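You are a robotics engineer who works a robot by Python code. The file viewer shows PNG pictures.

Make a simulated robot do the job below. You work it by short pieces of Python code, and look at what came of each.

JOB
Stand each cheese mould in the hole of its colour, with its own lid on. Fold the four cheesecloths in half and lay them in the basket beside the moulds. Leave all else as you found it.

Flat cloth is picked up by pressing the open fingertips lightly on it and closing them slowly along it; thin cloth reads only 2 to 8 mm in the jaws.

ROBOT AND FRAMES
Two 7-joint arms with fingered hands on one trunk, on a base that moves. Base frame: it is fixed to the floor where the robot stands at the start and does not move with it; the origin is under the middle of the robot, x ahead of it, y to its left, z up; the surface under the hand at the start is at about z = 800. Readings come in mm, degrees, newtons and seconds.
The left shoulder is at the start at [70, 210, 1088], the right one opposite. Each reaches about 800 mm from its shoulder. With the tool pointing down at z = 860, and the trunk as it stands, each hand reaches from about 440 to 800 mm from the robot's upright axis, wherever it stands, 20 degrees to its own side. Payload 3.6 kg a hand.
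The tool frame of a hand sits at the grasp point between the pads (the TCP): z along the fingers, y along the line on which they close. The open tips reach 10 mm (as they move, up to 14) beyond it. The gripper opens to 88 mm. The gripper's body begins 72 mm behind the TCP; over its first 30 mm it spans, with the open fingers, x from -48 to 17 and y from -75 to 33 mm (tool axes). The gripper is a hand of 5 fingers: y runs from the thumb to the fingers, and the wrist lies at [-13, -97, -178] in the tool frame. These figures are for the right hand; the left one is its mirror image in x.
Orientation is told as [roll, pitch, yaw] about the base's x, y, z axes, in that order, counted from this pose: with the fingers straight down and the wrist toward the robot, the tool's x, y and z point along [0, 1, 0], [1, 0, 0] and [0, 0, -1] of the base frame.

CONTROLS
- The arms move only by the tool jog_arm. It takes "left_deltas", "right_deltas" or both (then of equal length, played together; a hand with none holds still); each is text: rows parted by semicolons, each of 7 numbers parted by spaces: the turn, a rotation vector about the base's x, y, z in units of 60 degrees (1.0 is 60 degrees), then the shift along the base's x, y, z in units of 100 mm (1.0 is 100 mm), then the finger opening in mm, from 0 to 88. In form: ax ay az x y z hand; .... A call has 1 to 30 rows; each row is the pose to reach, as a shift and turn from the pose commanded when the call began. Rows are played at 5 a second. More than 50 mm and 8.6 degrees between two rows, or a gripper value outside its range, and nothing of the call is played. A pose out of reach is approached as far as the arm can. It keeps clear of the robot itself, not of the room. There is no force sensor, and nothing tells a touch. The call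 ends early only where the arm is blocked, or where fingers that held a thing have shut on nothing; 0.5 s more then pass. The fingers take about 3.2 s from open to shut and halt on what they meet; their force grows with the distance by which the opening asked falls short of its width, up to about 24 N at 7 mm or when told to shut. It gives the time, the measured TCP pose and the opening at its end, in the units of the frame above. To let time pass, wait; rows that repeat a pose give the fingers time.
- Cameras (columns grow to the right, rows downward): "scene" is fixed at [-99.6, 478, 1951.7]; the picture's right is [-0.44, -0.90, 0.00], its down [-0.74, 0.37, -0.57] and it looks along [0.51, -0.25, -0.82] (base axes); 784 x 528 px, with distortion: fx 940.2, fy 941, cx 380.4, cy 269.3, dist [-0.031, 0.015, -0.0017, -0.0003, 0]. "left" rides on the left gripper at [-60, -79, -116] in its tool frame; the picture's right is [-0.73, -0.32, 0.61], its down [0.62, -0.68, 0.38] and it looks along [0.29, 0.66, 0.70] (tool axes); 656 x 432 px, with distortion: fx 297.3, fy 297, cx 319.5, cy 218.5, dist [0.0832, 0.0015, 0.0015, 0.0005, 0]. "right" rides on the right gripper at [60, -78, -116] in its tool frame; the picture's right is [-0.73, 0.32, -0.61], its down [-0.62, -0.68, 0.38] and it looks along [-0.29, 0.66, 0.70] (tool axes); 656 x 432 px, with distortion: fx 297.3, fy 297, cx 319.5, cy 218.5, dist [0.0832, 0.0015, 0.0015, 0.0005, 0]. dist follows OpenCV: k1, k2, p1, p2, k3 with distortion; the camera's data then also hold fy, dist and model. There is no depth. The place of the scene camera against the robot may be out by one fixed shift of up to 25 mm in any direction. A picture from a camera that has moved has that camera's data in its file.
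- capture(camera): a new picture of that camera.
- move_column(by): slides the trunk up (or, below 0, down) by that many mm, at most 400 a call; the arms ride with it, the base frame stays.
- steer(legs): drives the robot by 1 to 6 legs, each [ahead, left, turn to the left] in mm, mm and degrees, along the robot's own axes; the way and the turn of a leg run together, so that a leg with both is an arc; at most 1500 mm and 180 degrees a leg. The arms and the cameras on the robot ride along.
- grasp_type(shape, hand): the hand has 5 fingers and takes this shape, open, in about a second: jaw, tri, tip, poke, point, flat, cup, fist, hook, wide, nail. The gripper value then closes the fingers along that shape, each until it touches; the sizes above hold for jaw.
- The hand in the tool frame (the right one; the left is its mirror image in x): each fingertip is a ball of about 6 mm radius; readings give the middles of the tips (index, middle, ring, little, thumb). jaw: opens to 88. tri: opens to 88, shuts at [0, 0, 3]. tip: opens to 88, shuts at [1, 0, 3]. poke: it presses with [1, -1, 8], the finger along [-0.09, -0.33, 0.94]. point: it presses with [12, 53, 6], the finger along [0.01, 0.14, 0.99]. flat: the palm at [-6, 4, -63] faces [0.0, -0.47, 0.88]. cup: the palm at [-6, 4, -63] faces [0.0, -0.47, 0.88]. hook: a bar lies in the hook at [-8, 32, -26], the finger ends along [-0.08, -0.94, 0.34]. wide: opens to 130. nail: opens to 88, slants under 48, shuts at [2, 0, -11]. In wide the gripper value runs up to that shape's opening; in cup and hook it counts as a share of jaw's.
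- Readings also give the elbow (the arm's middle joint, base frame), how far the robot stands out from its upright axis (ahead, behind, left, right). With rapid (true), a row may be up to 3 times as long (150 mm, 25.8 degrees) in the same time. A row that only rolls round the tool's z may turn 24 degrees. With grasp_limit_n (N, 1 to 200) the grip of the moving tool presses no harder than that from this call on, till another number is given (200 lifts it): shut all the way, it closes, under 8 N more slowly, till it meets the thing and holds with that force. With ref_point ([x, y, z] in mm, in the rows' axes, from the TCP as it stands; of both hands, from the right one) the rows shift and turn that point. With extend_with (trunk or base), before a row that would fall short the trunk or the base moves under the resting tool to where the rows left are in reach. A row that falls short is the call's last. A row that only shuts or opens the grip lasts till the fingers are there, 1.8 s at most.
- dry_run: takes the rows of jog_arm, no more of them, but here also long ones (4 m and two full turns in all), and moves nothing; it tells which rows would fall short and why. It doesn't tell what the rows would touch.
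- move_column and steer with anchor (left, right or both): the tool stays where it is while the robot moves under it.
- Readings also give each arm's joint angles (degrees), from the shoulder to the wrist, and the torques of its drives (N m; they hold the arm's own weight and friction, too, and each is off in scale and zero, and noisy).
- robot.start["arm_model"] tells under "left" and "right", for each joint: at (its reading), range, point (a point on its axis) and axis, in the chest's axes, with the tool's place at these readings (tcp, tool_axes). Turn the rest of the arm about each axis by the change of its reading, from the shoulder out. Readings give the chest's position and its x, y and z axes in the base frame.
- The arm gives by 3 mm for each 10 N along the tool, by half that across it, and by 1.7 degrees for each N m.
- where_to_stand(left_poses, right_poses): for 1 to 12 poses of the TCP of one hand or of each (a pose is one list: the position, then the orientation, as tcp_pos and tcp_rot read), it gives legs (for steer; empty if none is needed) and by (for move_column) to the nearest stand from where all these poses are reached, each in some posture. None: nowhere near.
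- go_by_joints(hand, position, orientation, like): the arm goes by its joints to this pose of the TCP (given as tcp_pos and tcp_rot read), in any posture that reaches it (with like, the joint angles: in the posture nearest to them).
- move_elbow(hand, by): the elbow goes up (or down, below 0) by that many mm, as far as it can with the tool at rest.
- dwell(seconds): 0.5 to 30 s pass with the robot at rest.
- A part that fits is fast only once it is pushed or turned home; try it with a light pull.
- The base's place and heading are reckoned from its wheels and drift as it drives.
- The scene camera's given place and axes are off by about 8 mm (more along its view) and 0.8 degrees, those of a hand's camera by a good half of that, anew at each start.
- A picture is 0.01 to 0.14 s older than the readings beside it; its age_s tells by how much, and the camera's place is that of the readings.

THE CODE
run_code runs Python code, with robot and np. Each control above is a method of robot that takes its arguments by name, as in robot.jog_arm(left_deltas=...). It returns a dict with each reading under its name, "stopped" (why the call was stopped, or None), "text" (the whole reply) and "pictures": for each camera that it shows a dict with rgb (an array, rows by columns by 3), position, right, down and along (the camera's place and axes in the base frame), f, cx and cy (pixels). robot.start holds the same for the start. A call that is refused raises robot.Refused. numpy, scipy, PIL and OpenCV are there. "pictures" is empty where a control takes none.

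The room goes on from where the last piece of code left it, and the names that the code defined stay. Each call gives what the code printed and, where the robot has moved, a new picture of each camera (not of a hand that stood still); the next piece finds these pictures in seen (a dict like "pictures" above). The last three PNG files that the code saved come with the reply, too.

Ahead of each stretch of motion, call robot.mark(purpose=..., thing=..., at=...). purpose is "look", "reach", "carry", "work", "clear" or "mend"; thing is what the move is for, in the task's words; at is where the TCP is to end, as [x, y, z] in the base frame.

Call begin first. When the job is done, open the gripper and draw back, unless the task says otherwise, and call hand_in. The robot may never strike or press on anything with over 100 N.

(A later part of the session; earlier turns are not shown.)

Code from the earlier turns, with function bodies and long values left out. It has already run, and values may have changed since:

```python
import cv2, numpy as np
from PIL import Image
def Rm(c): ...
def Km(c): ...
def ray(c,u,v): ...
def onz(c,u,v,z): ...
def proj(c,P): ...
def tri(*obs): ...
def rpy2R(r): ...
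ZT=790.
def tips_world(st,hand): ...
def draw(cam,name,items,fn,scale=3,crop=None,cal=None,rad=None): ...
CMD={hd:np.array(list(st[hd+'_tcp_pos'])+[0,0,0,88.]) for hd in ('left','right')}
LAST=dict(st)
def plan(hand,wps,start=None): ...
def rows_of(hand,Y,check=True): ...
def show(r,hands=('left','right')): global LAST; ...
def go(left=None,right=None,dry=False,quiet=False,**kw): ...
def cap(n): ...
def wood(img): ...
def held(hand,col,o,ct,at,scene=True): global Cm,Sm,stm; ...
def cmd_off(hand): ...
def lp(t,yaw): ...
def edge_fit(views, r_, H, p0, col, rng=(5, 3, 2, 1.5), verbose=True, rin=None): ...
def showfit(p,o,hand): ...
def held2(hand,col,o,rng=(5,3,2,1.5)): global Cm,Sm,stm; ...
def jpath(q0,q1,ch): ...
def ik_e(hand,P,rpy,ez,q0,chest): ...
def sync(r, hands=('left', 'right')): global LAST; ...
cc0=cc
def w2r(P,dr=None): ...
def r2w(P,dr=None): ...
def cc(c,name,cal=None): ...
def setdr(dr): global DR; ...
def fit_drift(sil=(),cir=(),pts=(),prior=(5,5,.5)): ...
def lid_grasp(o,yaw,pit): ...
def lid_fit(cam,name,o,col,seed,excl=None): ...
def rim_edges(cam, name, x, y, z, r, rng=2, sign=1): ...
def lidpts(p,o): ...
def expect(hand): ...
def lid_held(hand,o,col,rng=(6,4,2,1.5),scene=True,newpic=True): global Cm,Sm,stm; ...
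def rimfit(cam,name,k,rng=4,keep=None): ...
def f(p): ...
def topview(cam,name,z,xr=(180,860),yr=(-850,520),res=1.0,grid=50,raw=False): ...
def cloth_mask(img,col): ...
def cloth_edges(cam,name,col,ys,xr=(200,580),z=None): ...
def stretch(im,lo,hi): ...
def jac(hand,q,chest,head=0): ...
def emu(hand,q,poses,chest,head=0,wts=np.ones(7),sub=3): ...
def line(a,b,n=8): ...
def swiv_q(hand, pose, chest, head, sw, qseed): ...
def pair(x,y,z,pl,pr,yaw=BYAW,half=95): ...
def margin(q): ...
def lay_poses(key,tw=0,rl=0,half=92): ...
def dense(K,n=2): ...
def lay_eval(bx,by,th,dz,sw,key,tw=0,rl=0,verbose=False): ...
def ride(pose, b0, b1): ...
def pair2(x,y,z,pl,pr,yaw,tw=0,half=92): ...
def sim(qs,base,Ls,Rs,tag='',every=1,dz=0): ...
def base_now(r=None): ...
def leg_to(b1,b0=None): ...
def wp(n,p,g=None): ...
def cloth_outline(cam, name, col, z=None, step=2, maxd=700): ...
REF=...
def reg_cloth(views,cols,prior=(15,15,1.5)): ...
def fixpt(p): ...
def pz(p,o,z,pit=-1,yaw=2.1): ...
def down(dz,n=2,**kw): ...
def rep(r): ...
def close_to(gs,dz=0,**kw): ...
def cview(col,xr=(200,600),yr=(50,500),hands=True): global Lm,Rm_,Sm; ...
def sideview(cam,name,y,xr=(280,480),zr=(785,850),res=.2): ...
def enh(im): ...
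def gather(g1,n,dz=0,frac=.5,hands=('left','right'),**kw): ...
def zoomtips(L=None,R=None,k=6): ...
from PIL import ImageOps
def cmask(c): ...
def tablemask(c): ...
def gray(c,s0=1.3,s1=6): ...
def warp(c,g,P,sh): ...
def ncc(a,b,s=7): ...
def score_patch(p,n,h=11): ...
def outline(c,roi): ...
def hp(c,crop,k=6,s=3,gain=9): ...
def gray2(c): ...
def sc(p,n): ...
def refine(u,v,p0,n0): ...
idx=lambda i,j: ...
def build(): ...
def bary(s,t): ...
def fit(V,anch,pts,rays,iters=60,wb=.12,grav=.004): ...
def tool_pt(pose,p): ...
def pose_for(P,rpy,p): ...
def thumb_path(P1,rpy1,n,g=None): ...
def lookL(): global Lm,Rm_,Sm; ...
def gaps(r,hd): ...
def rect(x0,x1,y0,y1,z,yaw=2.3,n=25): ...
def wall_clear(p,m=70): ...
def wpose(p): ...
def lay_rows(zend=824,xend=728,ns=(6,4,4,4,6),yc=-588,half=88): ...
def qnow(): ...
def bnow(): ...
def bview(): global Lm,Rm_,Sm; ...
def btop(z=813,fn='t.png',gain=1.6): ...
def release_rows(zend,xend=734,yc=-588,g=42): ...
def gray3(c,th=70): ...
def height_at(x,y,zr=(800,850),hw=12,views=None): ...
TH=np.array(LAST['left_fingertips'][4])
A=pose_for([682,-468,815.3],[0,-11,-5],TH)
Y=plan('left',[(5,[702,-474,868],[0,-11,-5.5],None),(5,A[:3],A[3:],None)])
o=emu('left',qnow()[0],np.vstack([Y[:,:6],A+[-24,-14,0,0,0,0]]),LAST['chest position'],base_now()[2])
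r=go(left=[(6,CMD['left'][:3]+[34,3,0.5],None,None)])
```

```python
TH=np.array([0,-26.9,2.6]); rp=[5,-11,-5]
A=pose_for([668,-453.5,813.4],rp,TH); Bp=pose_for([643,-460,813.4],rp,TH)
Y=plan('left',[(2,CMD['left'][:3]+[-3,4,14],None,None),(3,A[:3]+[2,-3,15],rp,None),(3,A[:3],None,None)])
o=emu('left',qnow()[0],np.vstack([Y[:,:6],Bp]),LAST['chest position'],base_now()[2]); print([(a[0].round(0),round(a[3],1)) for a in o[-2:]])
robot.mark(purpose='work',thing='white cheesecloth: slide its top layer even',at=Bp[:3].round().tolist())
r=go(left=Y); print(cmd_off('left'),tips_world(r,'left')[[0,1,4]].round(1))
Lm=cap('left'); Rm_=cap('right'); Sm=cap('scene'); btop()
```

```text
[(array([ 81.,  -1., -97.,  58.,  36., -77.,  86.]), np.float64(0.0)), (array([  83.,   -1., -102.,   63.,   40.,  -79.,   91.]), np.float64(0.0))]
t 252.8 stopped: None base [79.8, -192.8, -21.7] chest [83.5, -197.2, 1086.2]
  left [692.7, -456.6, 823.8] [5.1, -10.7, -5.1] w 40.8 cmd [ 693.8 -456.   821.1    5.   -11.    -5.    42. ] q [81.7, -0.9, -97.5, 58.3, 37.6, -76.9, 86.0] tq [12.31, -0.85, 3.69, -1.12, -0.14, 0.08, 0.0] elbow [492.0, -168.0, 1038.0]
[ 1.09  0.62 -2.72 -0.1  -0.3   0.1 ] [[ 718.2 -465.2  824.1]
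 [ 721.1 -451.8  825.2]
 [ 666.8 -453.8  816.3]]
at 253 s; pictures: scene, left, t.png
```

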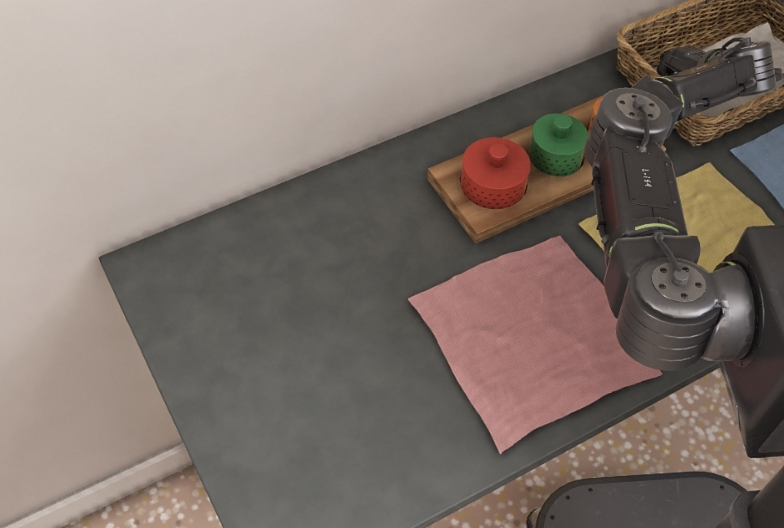

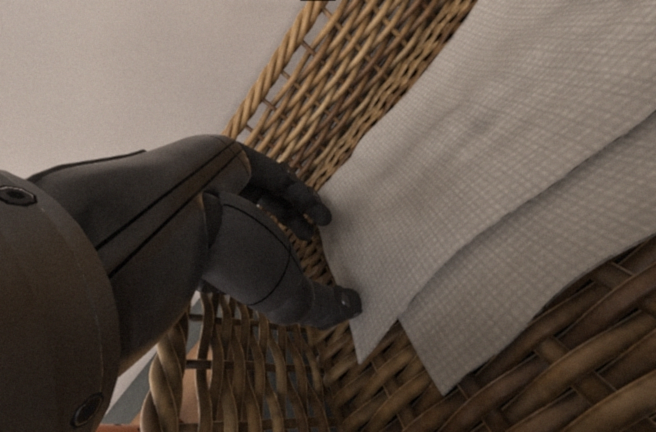

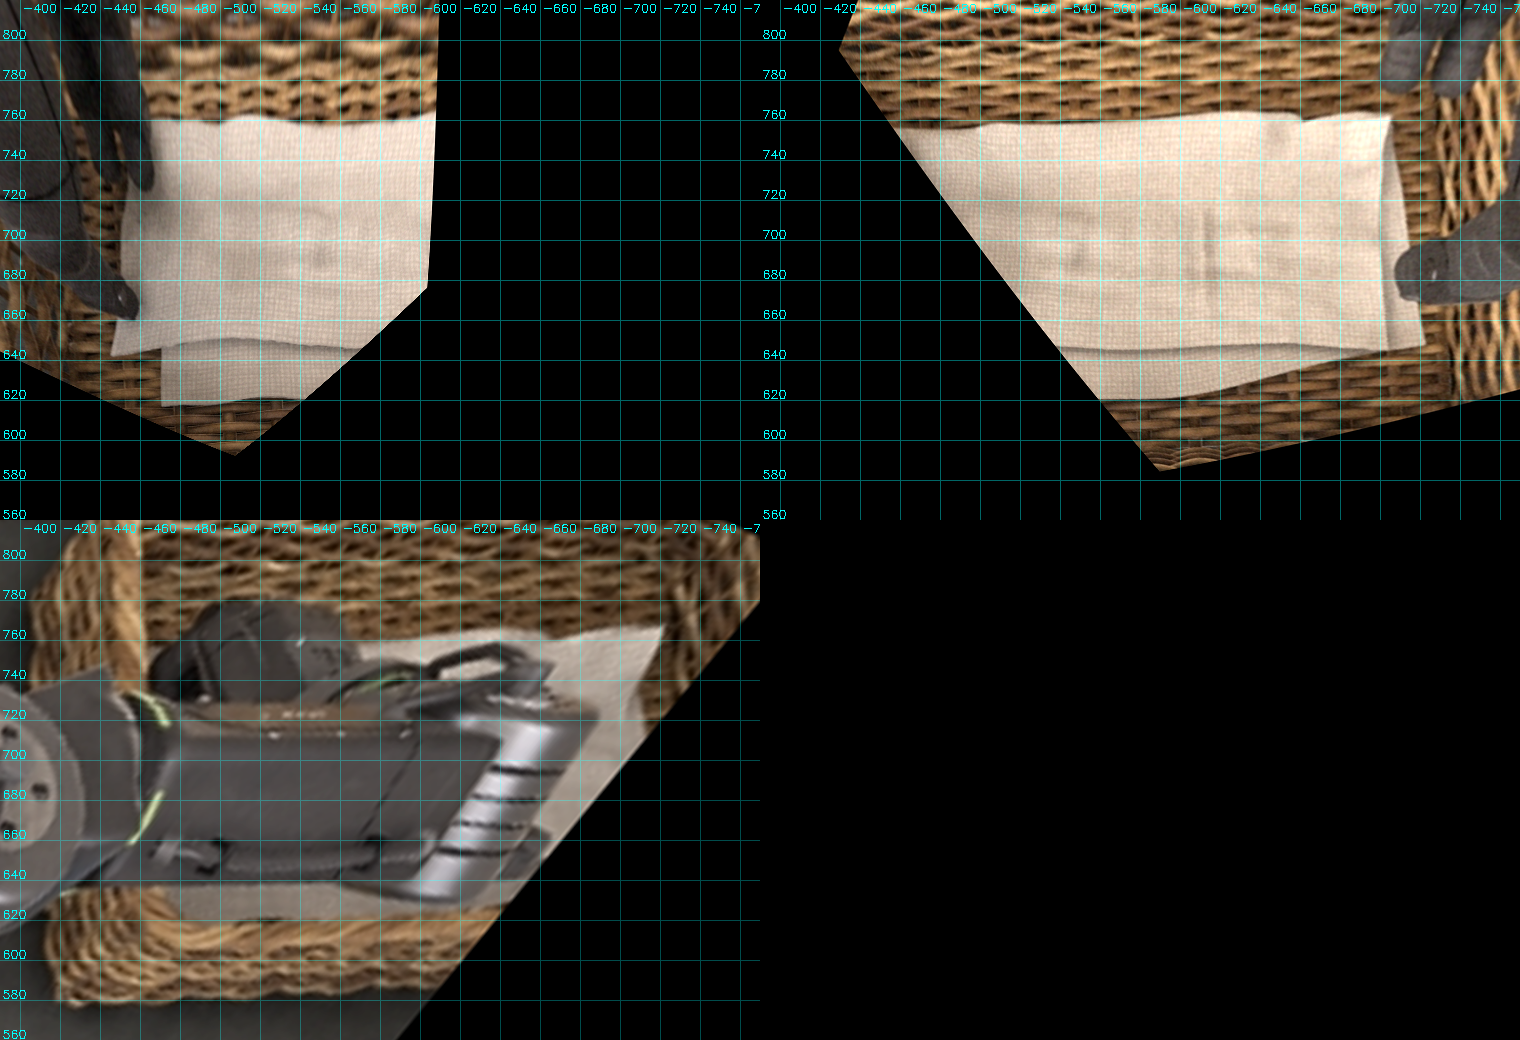

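```python
r=go(left=[(1,CMD['left'][:3]+[-1.5,-.5,.6],None,None),(5,CMD['left'][:3]+[-25,-7,.6],None,None)]); print(cmd_off('left'),tips_world(r,'left')[[0,1,4]].round(1))
Lm=cap('left'); Rm_=cap('right'); Sm=cap('scene'); btop()
```

```text
t 254.5 stopped: None base [79.8, -192.8, -21.7] chest [83.7, -197.1, 1086.2]
  left [668.8, -463.0, 824.0] [5.1, -10.6, -5.1] w 41.1 cmd [ 668.8 -463.   821.7    5.   -11.    -5.    42. ] q [82.7, -1.4, -99.3, 62.6, 38.7, -79.9, 89.7] tq [12.16, -2.16, 3.91, -0.62, 0.1, 0.14, 0.04] elbow [491.0, -170.0, 1043.0]
[-0.01  0.02 -2.32 -0.1  -0.4   0.1 ] [[ 694.3 -471.6  824.2]
 [ 697.2 -458.2  825.4]
 [ 642.9 -460.2  816.5]]
at 255 s; pictures: scene, left, t.png
```

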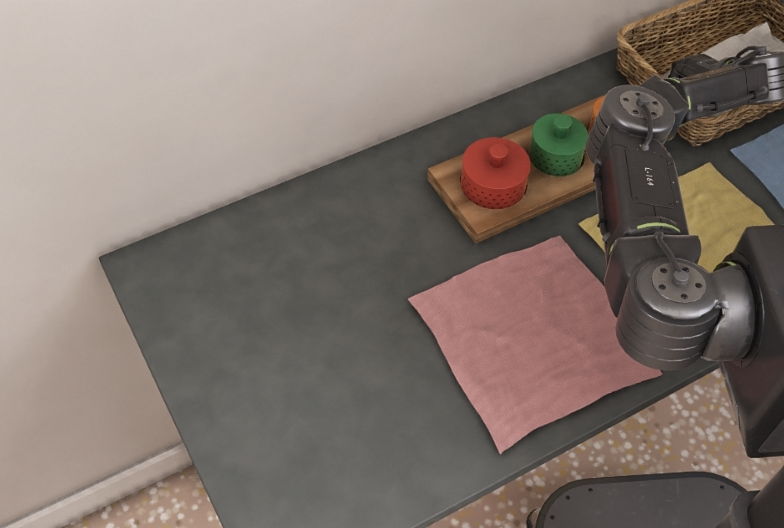

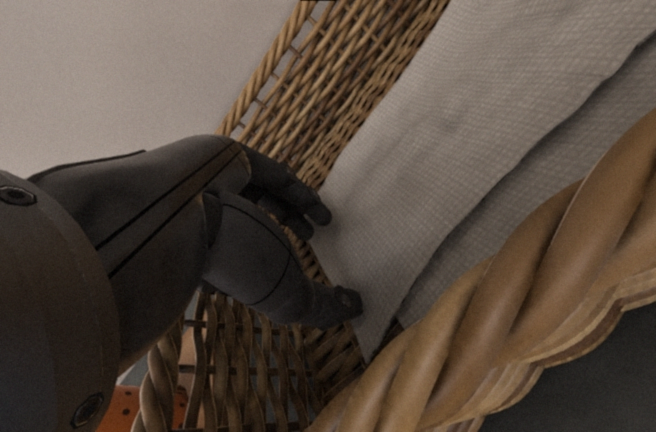

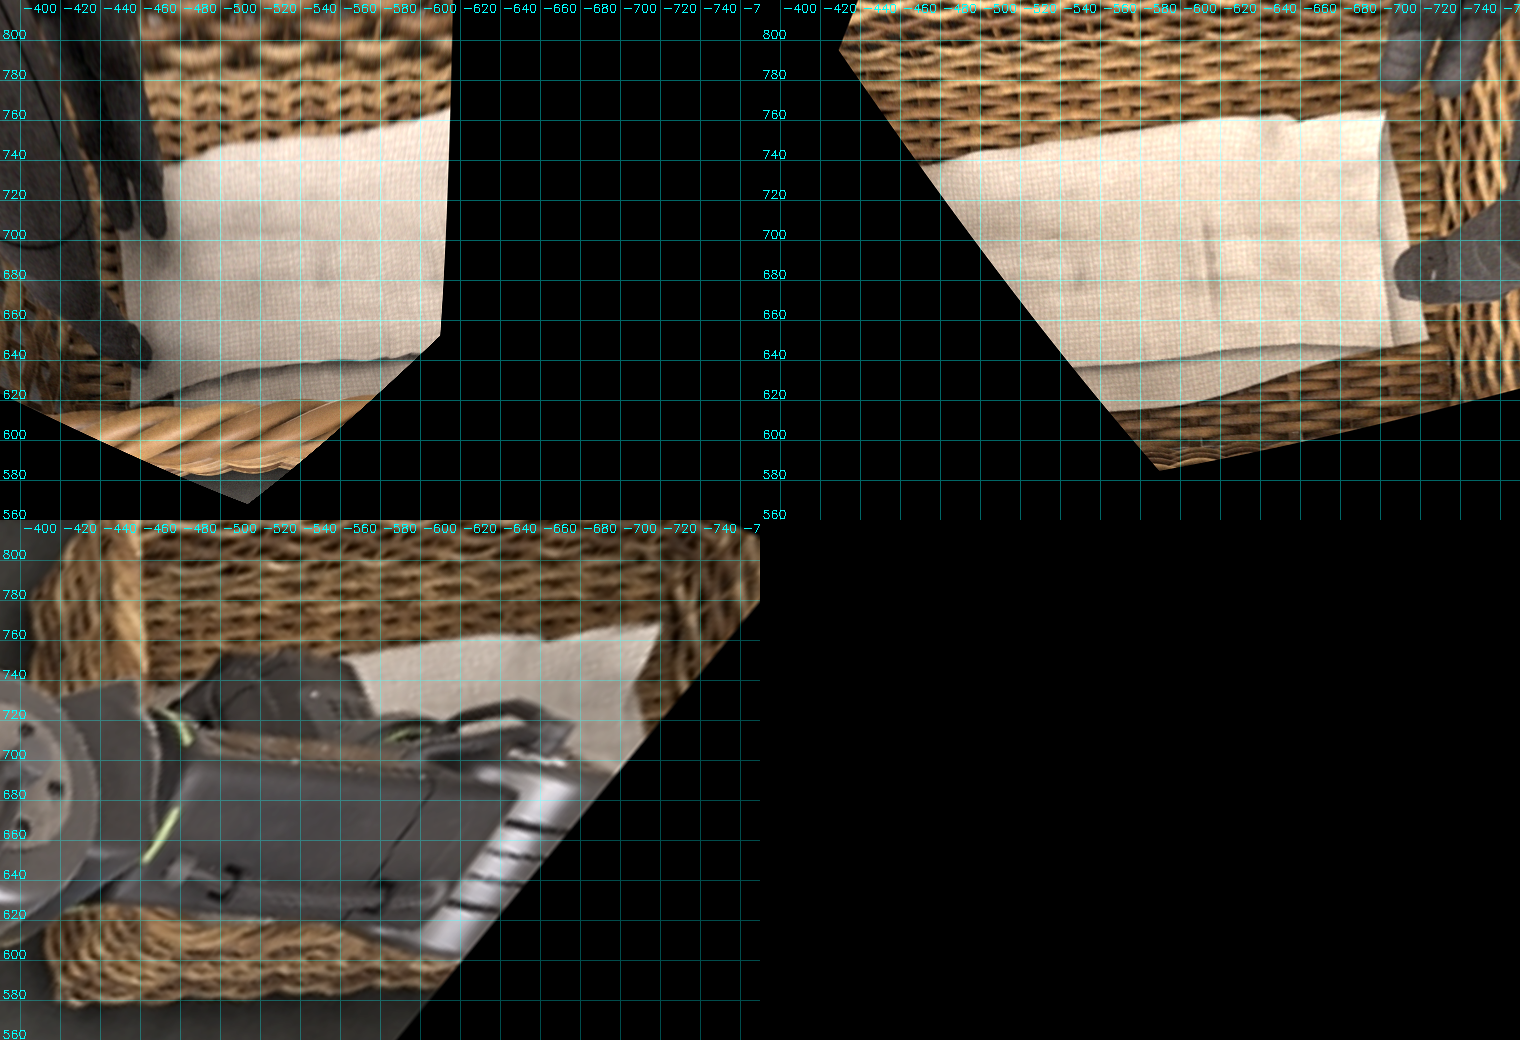

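```python
robot.mark(purpose='clear',thing='white cheesecloth: draw the hand out of the basket',at=[680,-485,935])
r=go(left=[(3,CMD['left'][:3]+[2,-3,25],None,None),(6,[680,-485,935],[0,-12,-6],None)])
Lm=cap('left'); Rm_=cap('right'); Sm=cap('scene'); btop()
B=REF['blue']; 
for y in (-500,-524,-560,-620,-680,-708,-735): 
    s=B[(np.abs(B[:,1]-y)<5)]; print(y,np.sort(s[:,0]).round(0)[[0,-1]] if len(s) else None)
for x in (300,340,380,416,460,520): 
    s=B[(np.abs(B[:,0]-x)<5)]; print('x',x,np.sort(s[:,1]).round(0)[[0,-1]] if len(s) else None)
```

```text
t 256.8 stopped: None base [79.8, -192.8, -21.7] chest [84.1, -197.5, 1086.0]
  left [679.8, -486.1, 936.2] [0.3, -11.6, -5.9] w 42.2 cmd [ 680. -485.  935.    0.  -12.   -6.   42.] q [97.3, -1.8, -100.9, 62.5, 52.5, -77.4, 87.2] tq [14.76, -0.4, 4.58, -2.16, -0.55, 0.05, 0.05] elbow [491.0, -172.0, 1120.0]
-500 None
-524 None
-560 [445. 446.]
-620 None
-680 None
-708 None
-735 None
x 300 None
x 340 None
x 380 [-485. -485.]
x 416 [-487. -486.]
x 460 [-614. -489.]
x 520 [-490. -488.]
at 257 s; pictures: scene, left, t.png
```

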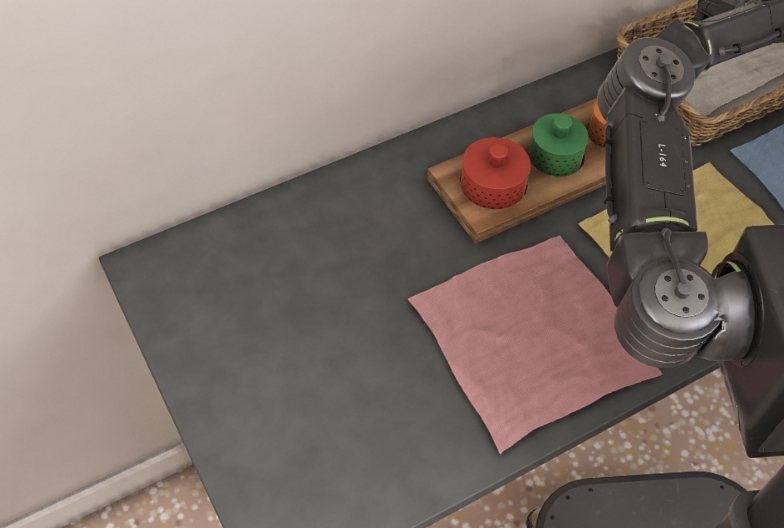

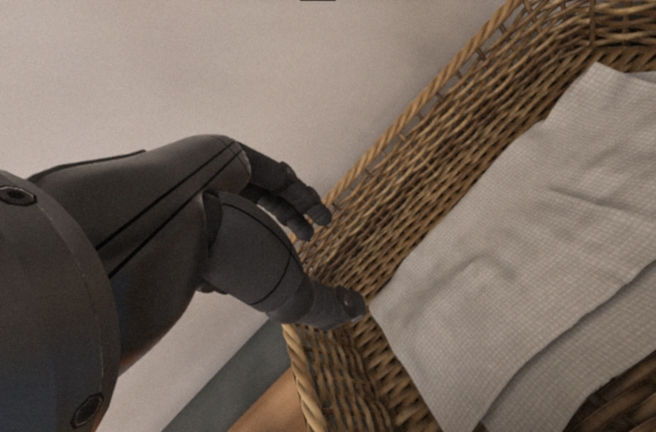

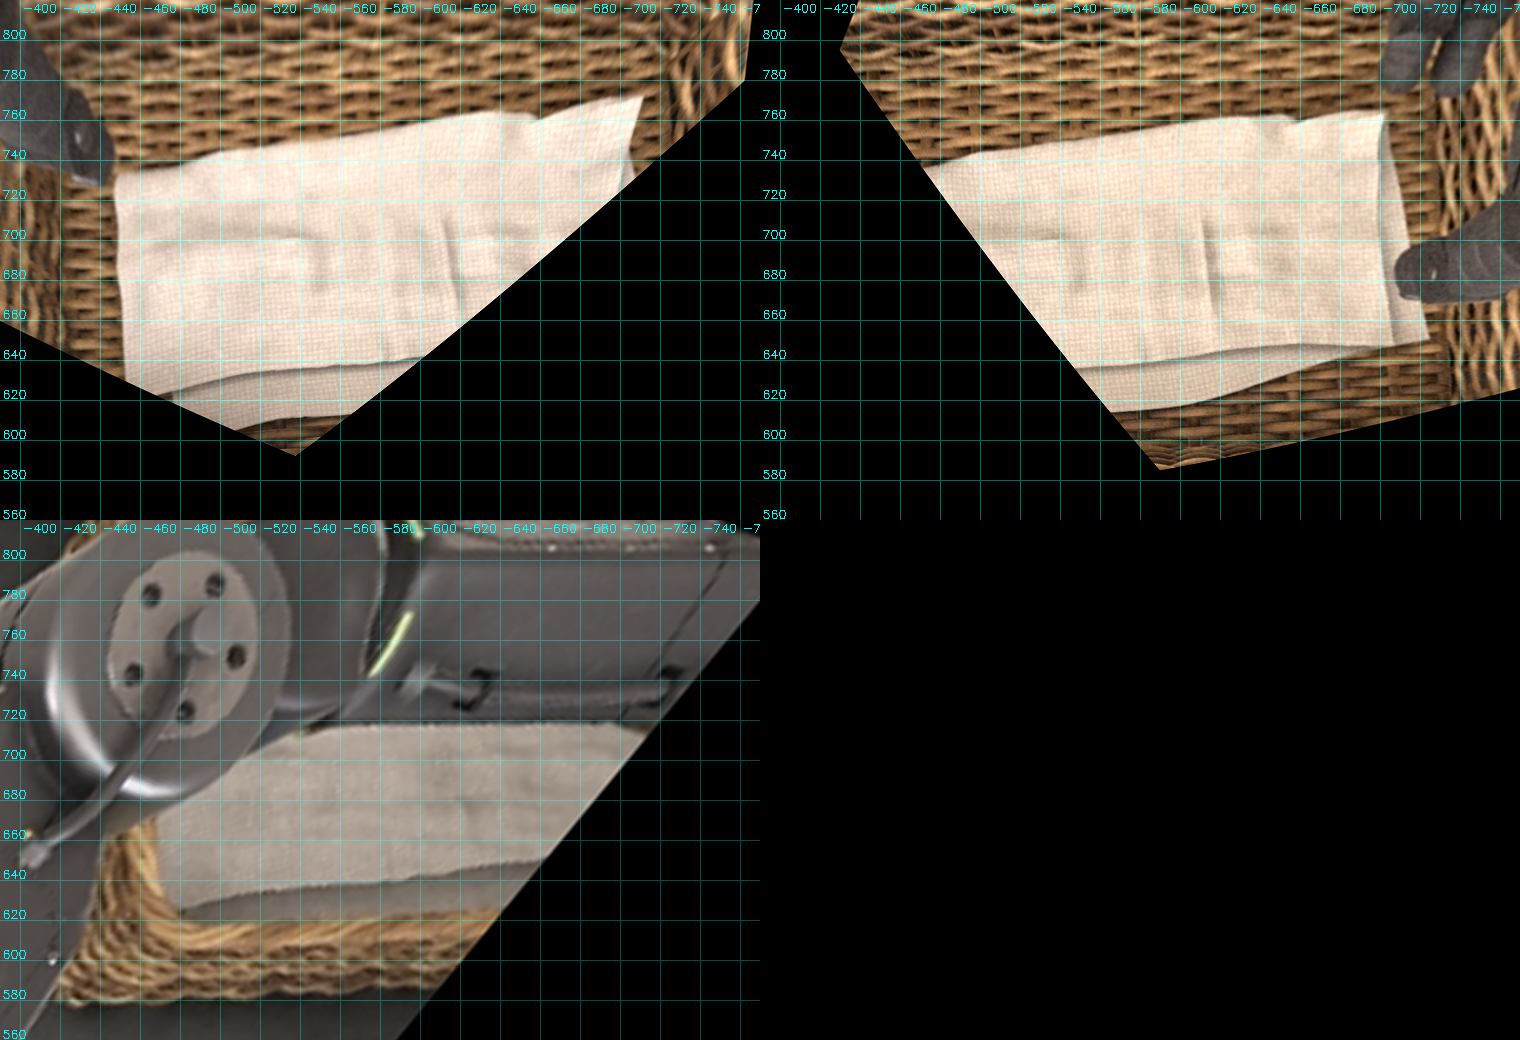

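```python
b0=np.array(bnow()); print(b0,base_now())
for BS in [(-103,-240,-21.3),(-90,-225,-21.3),(-110,-215,-25)]:
    L0=ride(CMD['left'][:6],b0,BS); R0=ride(CMD['right'][:6],b0,BS)
    K=[[wpose(p) for p in pair2(*k,half=90)] for k in [(425,-616,900,-4,6,0,-5),(416,-616,810,-1,-1,0,-5),(428,-616,810,-1,-1,0,-5),(430,-612,955,-14,8,0,-7)]]
    YL=plan('left',[wp(n,k[0]) for n,k in zip((5,5,2,8),K)],np.r_[L0,42]); YR=plan('right',[wp(n,k[1]) for n,k in zip((5,5,2,8),K)],np.r_[R0,42])
    print(BS,L0.round(),R0.round()); q=sim(qnow(),BS,YL[:,:6],YR[:,:6],'blue',5)
    E=ride(np.r_[YL[-1,:6]],BS,(80,-193,-21.7)),ride(np.r_[YR[-1,:6]],BS,(80,-193,-21.7)); print(' at LS',E[0].round(),E[1].round())
```

```text
[  82.6  -195.5   -21.56] [  82.1  -197.5   -21.56]
(-103, -240, -21.3) [ 496. -527.  935.    0.  -12.   -6.] [ 500. -703.  935.    0.    6.   -6.]
Traceback (most recent call last):
  File "code121", line 6, in <module>
    print(BS,L0.round(),R0.round()); q=sim(qnow(),BS,YL[:,:6],YR[:,:6],'blue',5)
                                       ~~~^^^^^^^^^^^^^^^^^^^^^^^^^^^^^^^^^^^^^^
  File "code63", line 10, in sim
    ch=(base[0]+1.5,base[1]-2,1087+dz); ol=emu('left',qs[0],Ls,ch,base[2]); orr=emu('right',qs[1],Rs,ch,base[2])
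                                           ~~~^^^^^^^^^^^^^^^^^^^^^^^^^^^^
  File "code58", line 14, in emu
    Pt=np.array(y[:3])+[-1.8,0,2.8]; Rt=rpy2R(y[3:6])
                                        ~~~~~^^^^^^^^
  File "code4", line 7, in rpy2R
    def rpy2R(r): return Rot.from_euler('xyz',r,degrees=True).as_matrix()@R0
                         ~~~~~~~~~~~~~~~~~~~~~~~~~~~~~~~~~~~~~~~~~~~~~~~~^~~
ValueError: matmul: Input operand 1 has a mismatch in its core dimension 0, with gufunc signature (n?,k),(k,m?)->(n?,m?) (size 6 is different from 3)
at 257 s; pictures: none, as the robot has not moved
```

```python
R0=np.array([[0,1,0],[1,0,0],[0,0,-1.]])
import types,dis,builtins
def gl(code):
    s={i.argval for i in dis.get_instructions(code) if i.opname=='LOAD_GLOBAL'}
    for c in code.co_consts:
        if isinstance(c,types.CodeType): s|=gl(c)
    return s
used={}
for f in (go,plan,rows_of,show,emu,sim,cc,cc0,proj,ray,onz,tri,draw,topview,reg_cloth,cloth_outline,cloth_mask,setdr,w2r,r2w,pair,pair2,base_now,leg_to,ride,rpy2R,tips_world,rep,cview,sync,wall_clear,Rm,Km):
    for n in gl(f.__code__):
        if n in globals() and not callable(globals()[n]) and not isinstance(globals()[n],types.ModuleType): used.setdefault(n,[]).append(f.__name__)
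print(used)
print(rpy2R([0,0,0]), tips_world(LAST,'left')[4])
b0=np.array(bnow())
for BS in [(-103,-240,-21.3),(-90,-225,-21.3),(-110,-215,-25)]:
    PL=ride(CMD['left'][:6],b0,BS); PR=ride(CMD['right'][:6],b0,BS)
    K=[[wpose(p) for p in pair2(*k,half=90)] for k in [(425,-616,900,-4,6,0,-5),(416,-616,810,-1,-1,0,-5),(428,-616,810,-1,-1,0,-5),(430,-612,955,-14,8,0,-7)]]
    YL=plan('left',[wp(n,k[0]) for n,k in zip((5,5,2,8),K)],np.r_[PL,42]); YR=plan('right',[wp(n,k[1]) for n,k in zip((5,5,2,8),K)],np.r_[PR,42])
    print(BS,PL.round(),PR.round()); q=sim(qnow(),BS,YL[:,:6],YR[:,:6],'blue',5)
    print(' at LS',ride(YL[-1,:6],BS,(80,-193,-21.7)).round(),ride(YR[-1,:6],BS,(80,-193,-21.7)).round())
```

```text
{'CMD': ['go', 'plan', 'rows_of', 'show', 'sync'], 'robot': ['go'], 'AM': ['emu'], 'DR': ['cc', 'reg_cloth', 'w2r', 'r2w'], 'CAL': ['cc'], 'REF': ['reg_cloth', 'cview'], 'ZT': ['cloth_outline', 'cview'], 'OBJ': ['setdr'], 'OBJW': ['setdr'], 'LAST': ['base_now'], 'R0': ['rpy2R'], 'tq0': ['rep'], 'Lm': ['cview'], 'Rm_': ['cview'], 'Sm': ['cview']}
[[ 0.  1.  0.]
 [ 1.  0.  0.]
 [ 0.  0. -1.]] [ 651.33 -484.25  927.89]
(-103, -240, -21.3) [ 496. -527.  935.    0.  -12.   -6.] [ 500. -703.  935.    0.    6.   -6.]
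blue min wall clearance 16 max err 0.2 0.3
   L [ 100.    0. -106.   76.   62.  -80.   98.] R [ 102.   38. -111.   69.   95.  -51.   15.] [  63. -712. 1129.] 29
   L [  91.   -2. -110.   72.   58.  -74.  102.] R [  94.   42. -116.   76.   81.  -33.   27.] [  48. -725. 1091.] 16
   L [  95.   -0. -109.   75.   57.  -77.  101.] R [  98.   39. -113.   72.   89.  -41.   21.] [  60. -716. 1110.] 24
   L [ 109.    1. -110.   83.   60.  -80.  103.] R [ 106.   35. -109.   65.   99.  -59.   15.] [  71. -700. 1154.] 40
 at LS [ 617. -467.  955.    0.  -14.   -7.] [ 618. -647.  955.    0.    8.   -7.]
(-90, -225, -21.3) [ 509. -512.  935.    0.  -12.   -6.] [ 513. -688.  935.    0.    6.   -6.]
blue min wall clearance 23 max err 0.3 0.3
   L [ 100.   -3. -107.   74.   64.  -80.   99.] R [ 102.   41. -111.   71.   96.  -51.   14.] [  63. -706. 1129.] 34
   L [  91.   -5. -112.   70.   60.  -74.  103.] R [  94.   45. -115.   78.   82.  -33.   25.] [  48. -718. 1091.] 23
   L [  96.   -4. -111.   73.   59.  -76.  102.] R [  98.   42. -113.   74.   89.  -41.   20.] [  59. -710. 1110.] 30
   L [ 110.   -2. -111.   81.   62.  -80.  104.] R [ 107.   38. -109.   67.   99.  -59.   14.] [  71. -695. 1153.] 45
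 at LS [ 604. -482.  955.    0.  -14.   -7.] [ 605. -662.  955.    0.    8.   -7.]
(-110, -215, -25) [ 469. -540.  935.    0.  -12.   -9.] [ 461. -716.  935.    0.    6.   -9.]
blue min wall clearance 54 max err 0.1 0.3
   L [  99.    1. -106.   71.   62.  -80.   97.] R [  98.   29. -107.   56.  101.  -52.    5.] [  63. -670. 1117.] 70
   L [  90.   -1. -110.   68.   58.  -74.  100.] R [  90.   34. -111.   65.   91.  -34.   13.] [  43. -688. 1078.] 54
   L [  95.    0. -110.   71.   58.  -76.  100.] R [  94.   31. -109.   60.   96.  -43.    9.] [  57. -677. 1097.] 64
   L [ 108.    2. -111.   79.   60.  -80.  102.] R [ 103.   26. -106.   50.  103.  -61.    5.] [  74. -655. 1142.] 84
 at LS [ 642. -456.  955.    0.  -14.   -3.] [ 654. -636.  955.    0.    8.   -3.]
at 257 s; pictures: none, as the robot has not moved
```

```python
for BS in [(-110,-200,-23.5),(-95,-195,-24),(-80,-190,-24),(-110,-190,-24.5)]:
    PL=ride(CMD['left'][:6],b0,BS); PR=ride(CMD['right'][:6],b0,BS)
    K=[[wpose(p) for p in pair2(*k,half=90)] for k in [(425,-612,900,-10,6,0,-6),(416,-616,810,-1,-1,0,-5),(428,-616,810,-1,-1,0,-5),(430,-612,955,-17,8,0,-7)]]
    YL=plan('left',[wp(n,k[0]) for n,k in zip((5,5,2,8),K)],np.r_[PL,42]); YR=plan('right',[wp(n,k[1]) for n,k in zip((5,5,2,8),K)],np.r_[PR,42])
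    print(BS,PL.round(),PR.round(),'hand clear',round(wall_clear(PR[:3],50))); q=sim(qnow(),BS,YL[:,:6],YR[:,:6],'blue',5)
    print(' at LS',ride(YL[-1,:6],BS,(80,-193,-21.7)).round(),ride(YR[-1,:6],BS,(80,-193,-21.7)).round())
```

```text
(-110, -200, -23.5) [ 477. -510.  935.    0.  -12.   -8.] [ 474. -686.  935.    0.    6.   -8.] hand clear 52
blue min wall clearance 64 max err 0.3 0.3
   L [  98.   -3. -107.   70.   56.  -80.   99.] R [  98.   32. -107.   56.  100.  -52.    5.] [  63. -660. 1117.] 80
   L [  88.   -7. -109.   60.   58.  -74.   97.] R [  90.   37. -110.   64.   93.  -34.   10.] [  43. -677. 1076.] 64
   L [  93.   -5. -108.   64.   57.  -76.   97.] R [  94.   34. -108.   59.   97.  -43.    6.] [  58. -667. 1095.] 74
   L [ 107.   -3. -111.   74.   58.  -80.  102.] R [ 102.   29. -106.   49.  103.  -61.    2.] [  75. -646. 1140.] 94
 at LS [ 635. -486.  955.    0.  -17.   -4.] [ 643. -666.  955.    0.    8.   -4.]
(-95, -195, -24) [ 490. -510.  935.    0.  -12.   -8.] [ 485. -686.  935.    0.    6.   -8.] hand clear 51
blue min wall clearance 61 max err 0.3 0.3
   L [ 100.   -4. -110.   72.   59.  -80.  102.] R [  99.   35. -108.   60.  100.  -52.    6.] [  63. -665. 1120.] 75
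   L [  90.   -7. -111.   62.   60.  -74.  100.] R [  90.   40. -111.   67.   92.  -34.   11.] [  43. -680. 1078.] 61
   L [  95.   -6. -111.   66.   59.  -76.  101.] R [  94.   36. -109.   63.   96.  -42.    8.] [  58. -671. 1098.] 70
   L [ 109.   -5. -113.   76.   60.  -80.  105.] R [ 103.   31. -106.   54.  103.  -60.    4.] [  74. -652. 1143.] 87
 at LS [ 623. -487.  955.    0.  -17.   -4.] [ 632. -666.  955.    0.    8.   -4.]
(-80, -190, -24) [ 505. -505.  935.    0.  -12.   -8.] [ 500. -681.  935.    0.    6.   -8.] hand clear 55
blue min wall clearance 58 max err 0.1 0.3
   L [ 102.   -6. -112.   73.   61.  -80.  105.] R [ 100.   38. -109.   65.   99.  -52.    7.] [  63. -670. 1123.] 70
   L [  92.   -9. -114.   64.   63.  -74.  103.] R [  91.   43. -112.   71.   90.  -33.   12.] [  44. -684. 1081.] 58
   L [  97.   -7. -113.   68.   62.  -76.  103.] R [  95.   40. -110.   67.   95.  -42.    9.] [  58. -675. 1101.] 65
   L [ 111.   -7. -115.   77.   63.  -80.  107.] R [ 104.   35. -107.   59.  102.  -60.    5.] [  73. -659. 1146.] 81
 at LS [ 608. -492.  955.    0.  -17.   -4.] [ 617. -672.  955.    0.    8.   -4.]
(-110, -190, -24.5) [ 472. -510.  935.    0.  -12.   -9.] [ 466. -686.  935.    0.    6.   -9.] hand clear 52
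blue min wall clearance 77 max err 0.3 0.3
   L [  98.   -4. -108.   68.   57.  -80.   99.] R [  97.   30. -106.   52.  102.  -53.    1.] [  65. -646. 1114.] 94
   L [  88.   -7. -109.   58.   59.  -73.   96.] R [  88.   35. -108.   60.   96.  -35.    5.] [  43. -664. 1071.] 77
   L [  93.   -6. -108.   62.   57.  -76.   97.] R [  92.   32. -107.   54.   99.  -44.    2.] [  59. -652. 1091.] 88
   L [ 106.   -4. -111.   72.   58.  -80.  101.] R [ 101.   26. -105.   44.  105.  -62.   -1.] [  79. -629. 1137.] 110
 at LS [ 641. -486.  955.    0.  -17.   -3.] [ 652. -666.  955.    0.    8.   -3.]
at 257 s; pictures: none, as the robot has not moved
```

```python
def drive(b1,k=1.025):
    leg=np.array(leg_to(b1,bnow()))*k; r=robot.steer(legs=[[float(x) for x in leg]]); sync(r); return r
robot.mark(purpose='reach',thing='blue cheesecloth',at=[422,-694,810])
r=drive((-80,-191,-23.7))
Lm=cap('left'); Rm_=cap('right'); Sm=cap('scene')
d=reg_cloth([(Lm,'left'),(Rm_,'right')],['yellow','blue']); setdr(d)
def ttop(xr,yr,z=None,fn='t.png',res=.5,gain=1.4):
    z=ZT+2.5 if z is None else z
    ims=[np.clip(topview(c,n,z,xr,yr,res,grid=20).astype(float)*gain,0,255).astype(np.uint8) for c,n in((Lm,'left'),(Rm_,'right'))]
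    Image.fromarray(np.hstack(ims)).save(fn)
ttop((260,600),(-790,-440))
```

```text
t 259.0 stopped: None base [-81.4, -193.6, -23.7] chest [-76.7, -195.3, 1086.0]
  left [507.9, -504.9, 935.9] [0.3, -11.6, -8.0] w 42.2 cmd [ 508.1 -503.8  934.7    0.   -12.    -8.1   42. ] q [97.3, -1.7, -100.9, 62.7, 52.4, -77.5, 87.3] tq [14.91, 0.52, 4.49, -1.71, -0.54, 0.04, 0.1] elbow [331.0, -185.0, 1120.0]
  right [504.2, -679.4, 935.2] [0.1, 5.8, -7.9] w 40.8 cmd [ 505.  -679.9  935.     0.     6.    -8.    42. ] q [98.1, 20.5, -104.3, 36.3, 104.1, -58.0, -1.0] tq [18.32, -0.65, 3.2, -1.15, -0.29, 0.2, 0.08] elbow [137.0, -606.0, 1121.0]
drift [-2.78 13.43  1.69] pts 112 165 rms 0.61
at 259 s; pictures: scene, right, left, t.png
```

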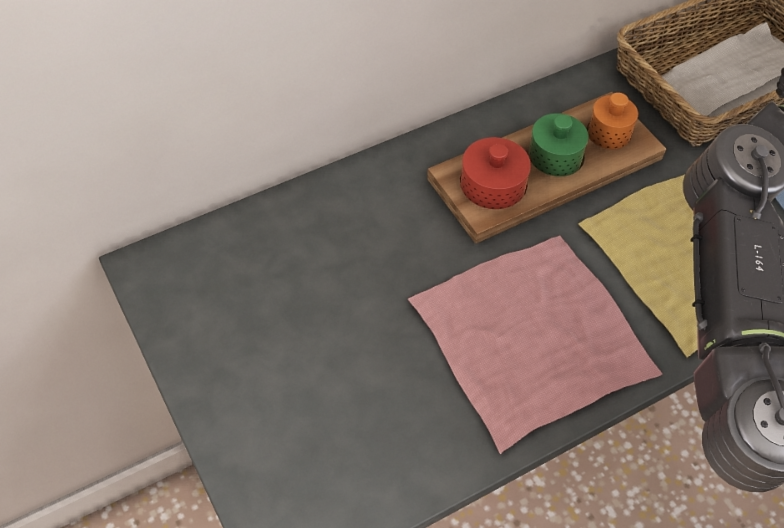

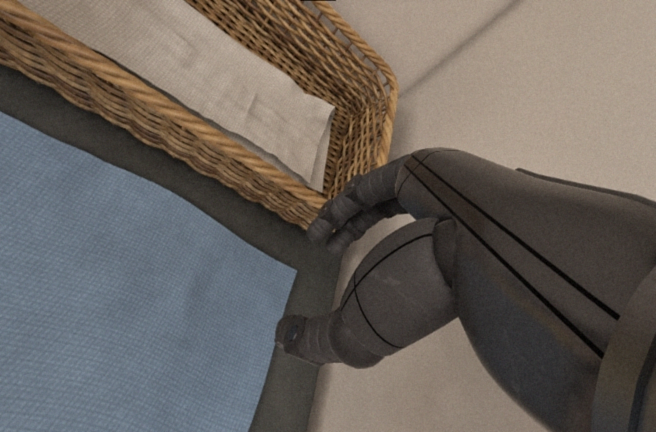

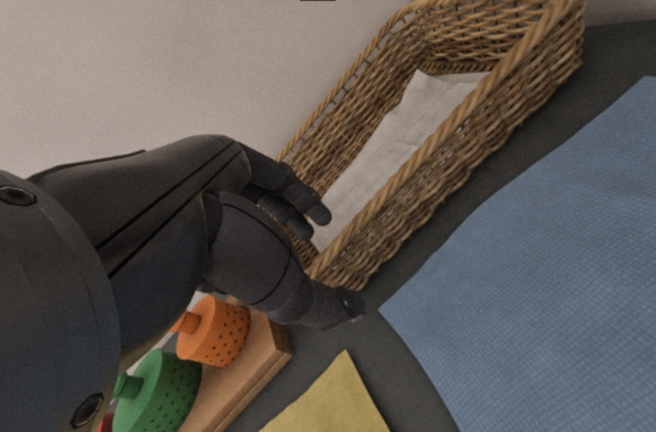

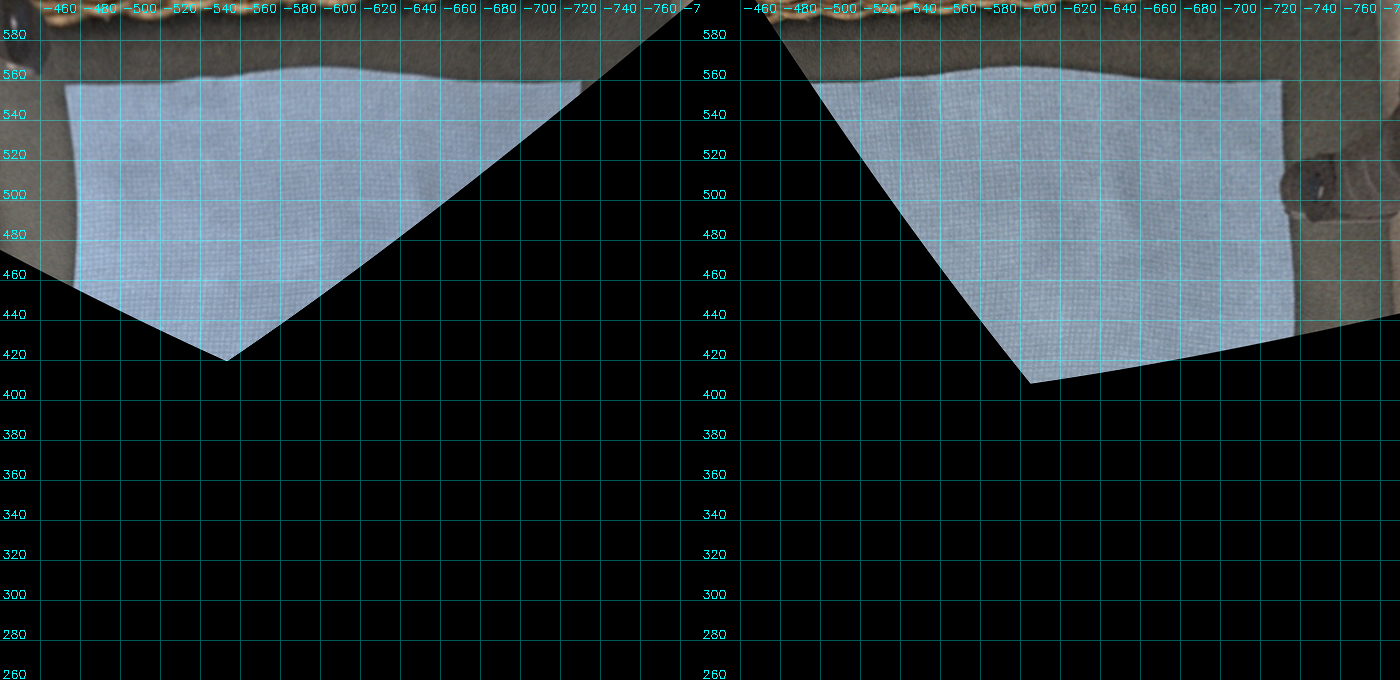

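```python
def land(PL,PR,yaw,n=(6,6),hov=None):
    L=np.r_[PL,807.5,0,-1.2,yaw]; R=np.r_[PR,807.5,0,-1.2,yaw]
    hl=L+[8,0,55,0,-3,0]; hr=R+[8,0,55,0,1,0]
    return plan('left',[wp(n[0],hl,42),wp(n[1],L,42)]),plan('right',[wp(n[0],hr,42),wp(n[1],R,42)])
YL,YR=land((428,-516.5),(429.5,-696.5),-4)
_=sim(qnow(),bnow(),YL[:,:6],YR[:,:6],'land',6)
robot.mark(purpose='reach',thing='blue cheesecloth: middle line',at=[429,-696,808])
r=go(left=YL,right=YR); rep(r)
def lookT():
    global Lm,Rm_,Sm
    Lm=cap('left'); Rm_=cap('right'); Sm=cap('scene')
    ImageOps.autocontrast(Image.fromarray(Lm['rgb'][150:370,230:480]).resize((1000,880),Image.BICUBIC)).save('l.png')
    ImageOps.autocontrast(Image.fromarray(Rm_['rgb'][170:390,160:410]).resize((1000,880),Image.BICUBIC)).save('r.png')
```

```text
land min wall clearance 62 max err 0.3 0.3
   L [  94.   -7. -106.   66.   59.  -80.   99.] R [  96.   42. -110.   70.   94.  -40.    9.] [  52. -684. 1103.] 64
   L [  88.   -8. -109.   62.   58.  -76.  100.] R [  91.   42. -112.   70.   90.  -33.   12.] [  50. -686. 1080.] 63
t 261.8 stopped: None base [-81.4, -193.6, -23.7] chest [-78.8, -194.6, 1086.6]
  left [426.9, -517.4, 810.9] [0.5, -0.9, -4.0] w 41.8 cmd [ 428.  -516.5  807.5    0.    -1.2   -4.    42. ] q [85.3, -8.2, -103.6, 60.9, 53.5, -79.1, 97.3] tq [11.16, -1.19, 3.42, -1.38, -0.07, -0.05, -0.04] elbow [312.0, -213.0, 1056.0]
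  right [427.3, -695.4, 809.9] [-0.2, -1.3, -4.0] w 41.1 cmd [ 429.5 -696.5  807.5    0.    -1.2   -4.    42. ] q [90.9, 42.8, -111.4, 70.8, 89.5, -32.8, 12.2] tq [11.73, -1.35, 3.26, -1.61, -0.26, -0.1, -0.06] elbow [47.0, -684.0, 1080.0]
left [426.9, -517.4, 810.9] [0.5, -0.9, -4.0] w 41.8 off [ 1.1  0.9 -3.4 -0.5 -0.3  0. ] dtq [ 3.45  0.02 -1.22 -1.22  0.37 -0.18 -0.13] tips [[452.2, -525.9, 807.2], [455.0, -512.4, 807.0], [398.7, -516.6, 807.7]]
right [427.3, -695.4, 809.9] [-0.2, -1.3, -4.0] w 41.1 off [ 2.2 -1.1 -2.4  0.2  0.1  0. ] dtq [-0.92 -0.77 -1.47 -0.69  0.47  0.11 -0.06] tips [[455.1, -690.2, 807.9], [454.0, -703.5, 806.8], [400.5, -694.6, 806.7]]
at 262 s; pictures: scene, right, left
```

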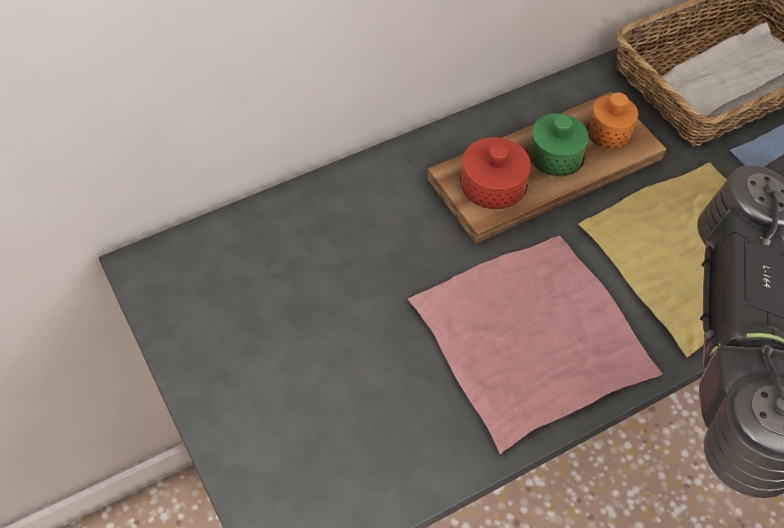

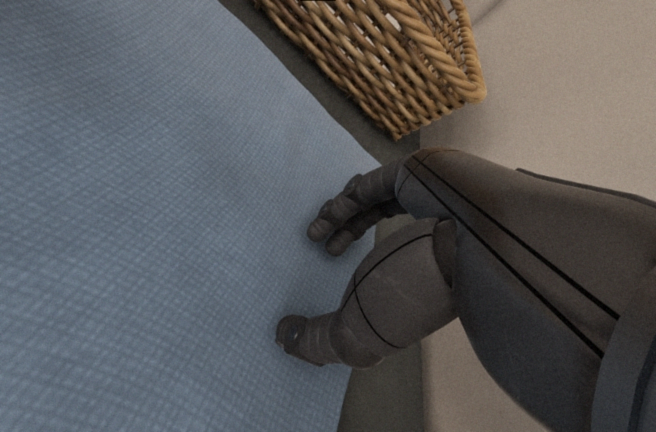

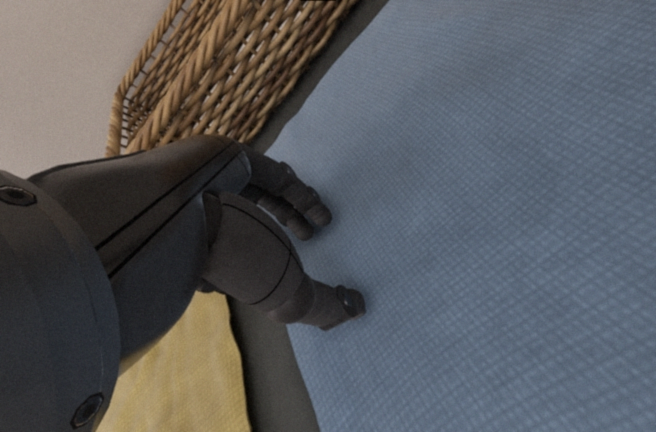

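```python
robot.mark(purpose='work',thing='blue cheesecloth: pinch its middle line',at=[443,-697,808])
r=gather(20,6); print(r['left_fingertips'],r['right_fingertips'],gaps(r,'left'),gaps(r,'right')); lookT()
```

```text
t 263.6
left [438.9, -518.1, 809.2] [0.6, -0.9, -4.0] w 17.7 off [ 0.07  0.83 -1.7  -0.6  -0.3   0.  ] dtq [ 5.99 -0.77 -0.48 -0.81  0.19 -0.07 -0.01] tips [[447.1, -525.9, 807.7], [449.6, -512.4, 808.2], [432.4, -519.0, 810.0]]
right [438.9, -696.6, 808.1] [-0.1, -1.4, -4.0] w 15.0 off [ 1.57 -0.67 -0.6   0.1   0.2   0.  ] dtq [ 1.91  0.47 -0.54  0.47  0.41  0.27  0.01] tips [[448.9, -692.4, 806.5], [450.6, -705.4, 806.5], [433.9, -694.9, 808.1]]
[[-7.2, 8.7, 1.6], [6.4, 10.3, 1.2], [21.7, -6.5, -51.6], [30.3, -6.7, -57.4], [-1.3, -6.4, -0.9]] [[4.9, 9.6, 1.8], [-8.0, 12.2, 1.9], [-19.2, -5.5, -52.4], [-30.2, -6.2, -56.6], [1.3, -5.1, -0.1]] [16.4 18.5] [15.3 19.7]
at 264 s; pictures: scene, right, left, l.png, r.png
```

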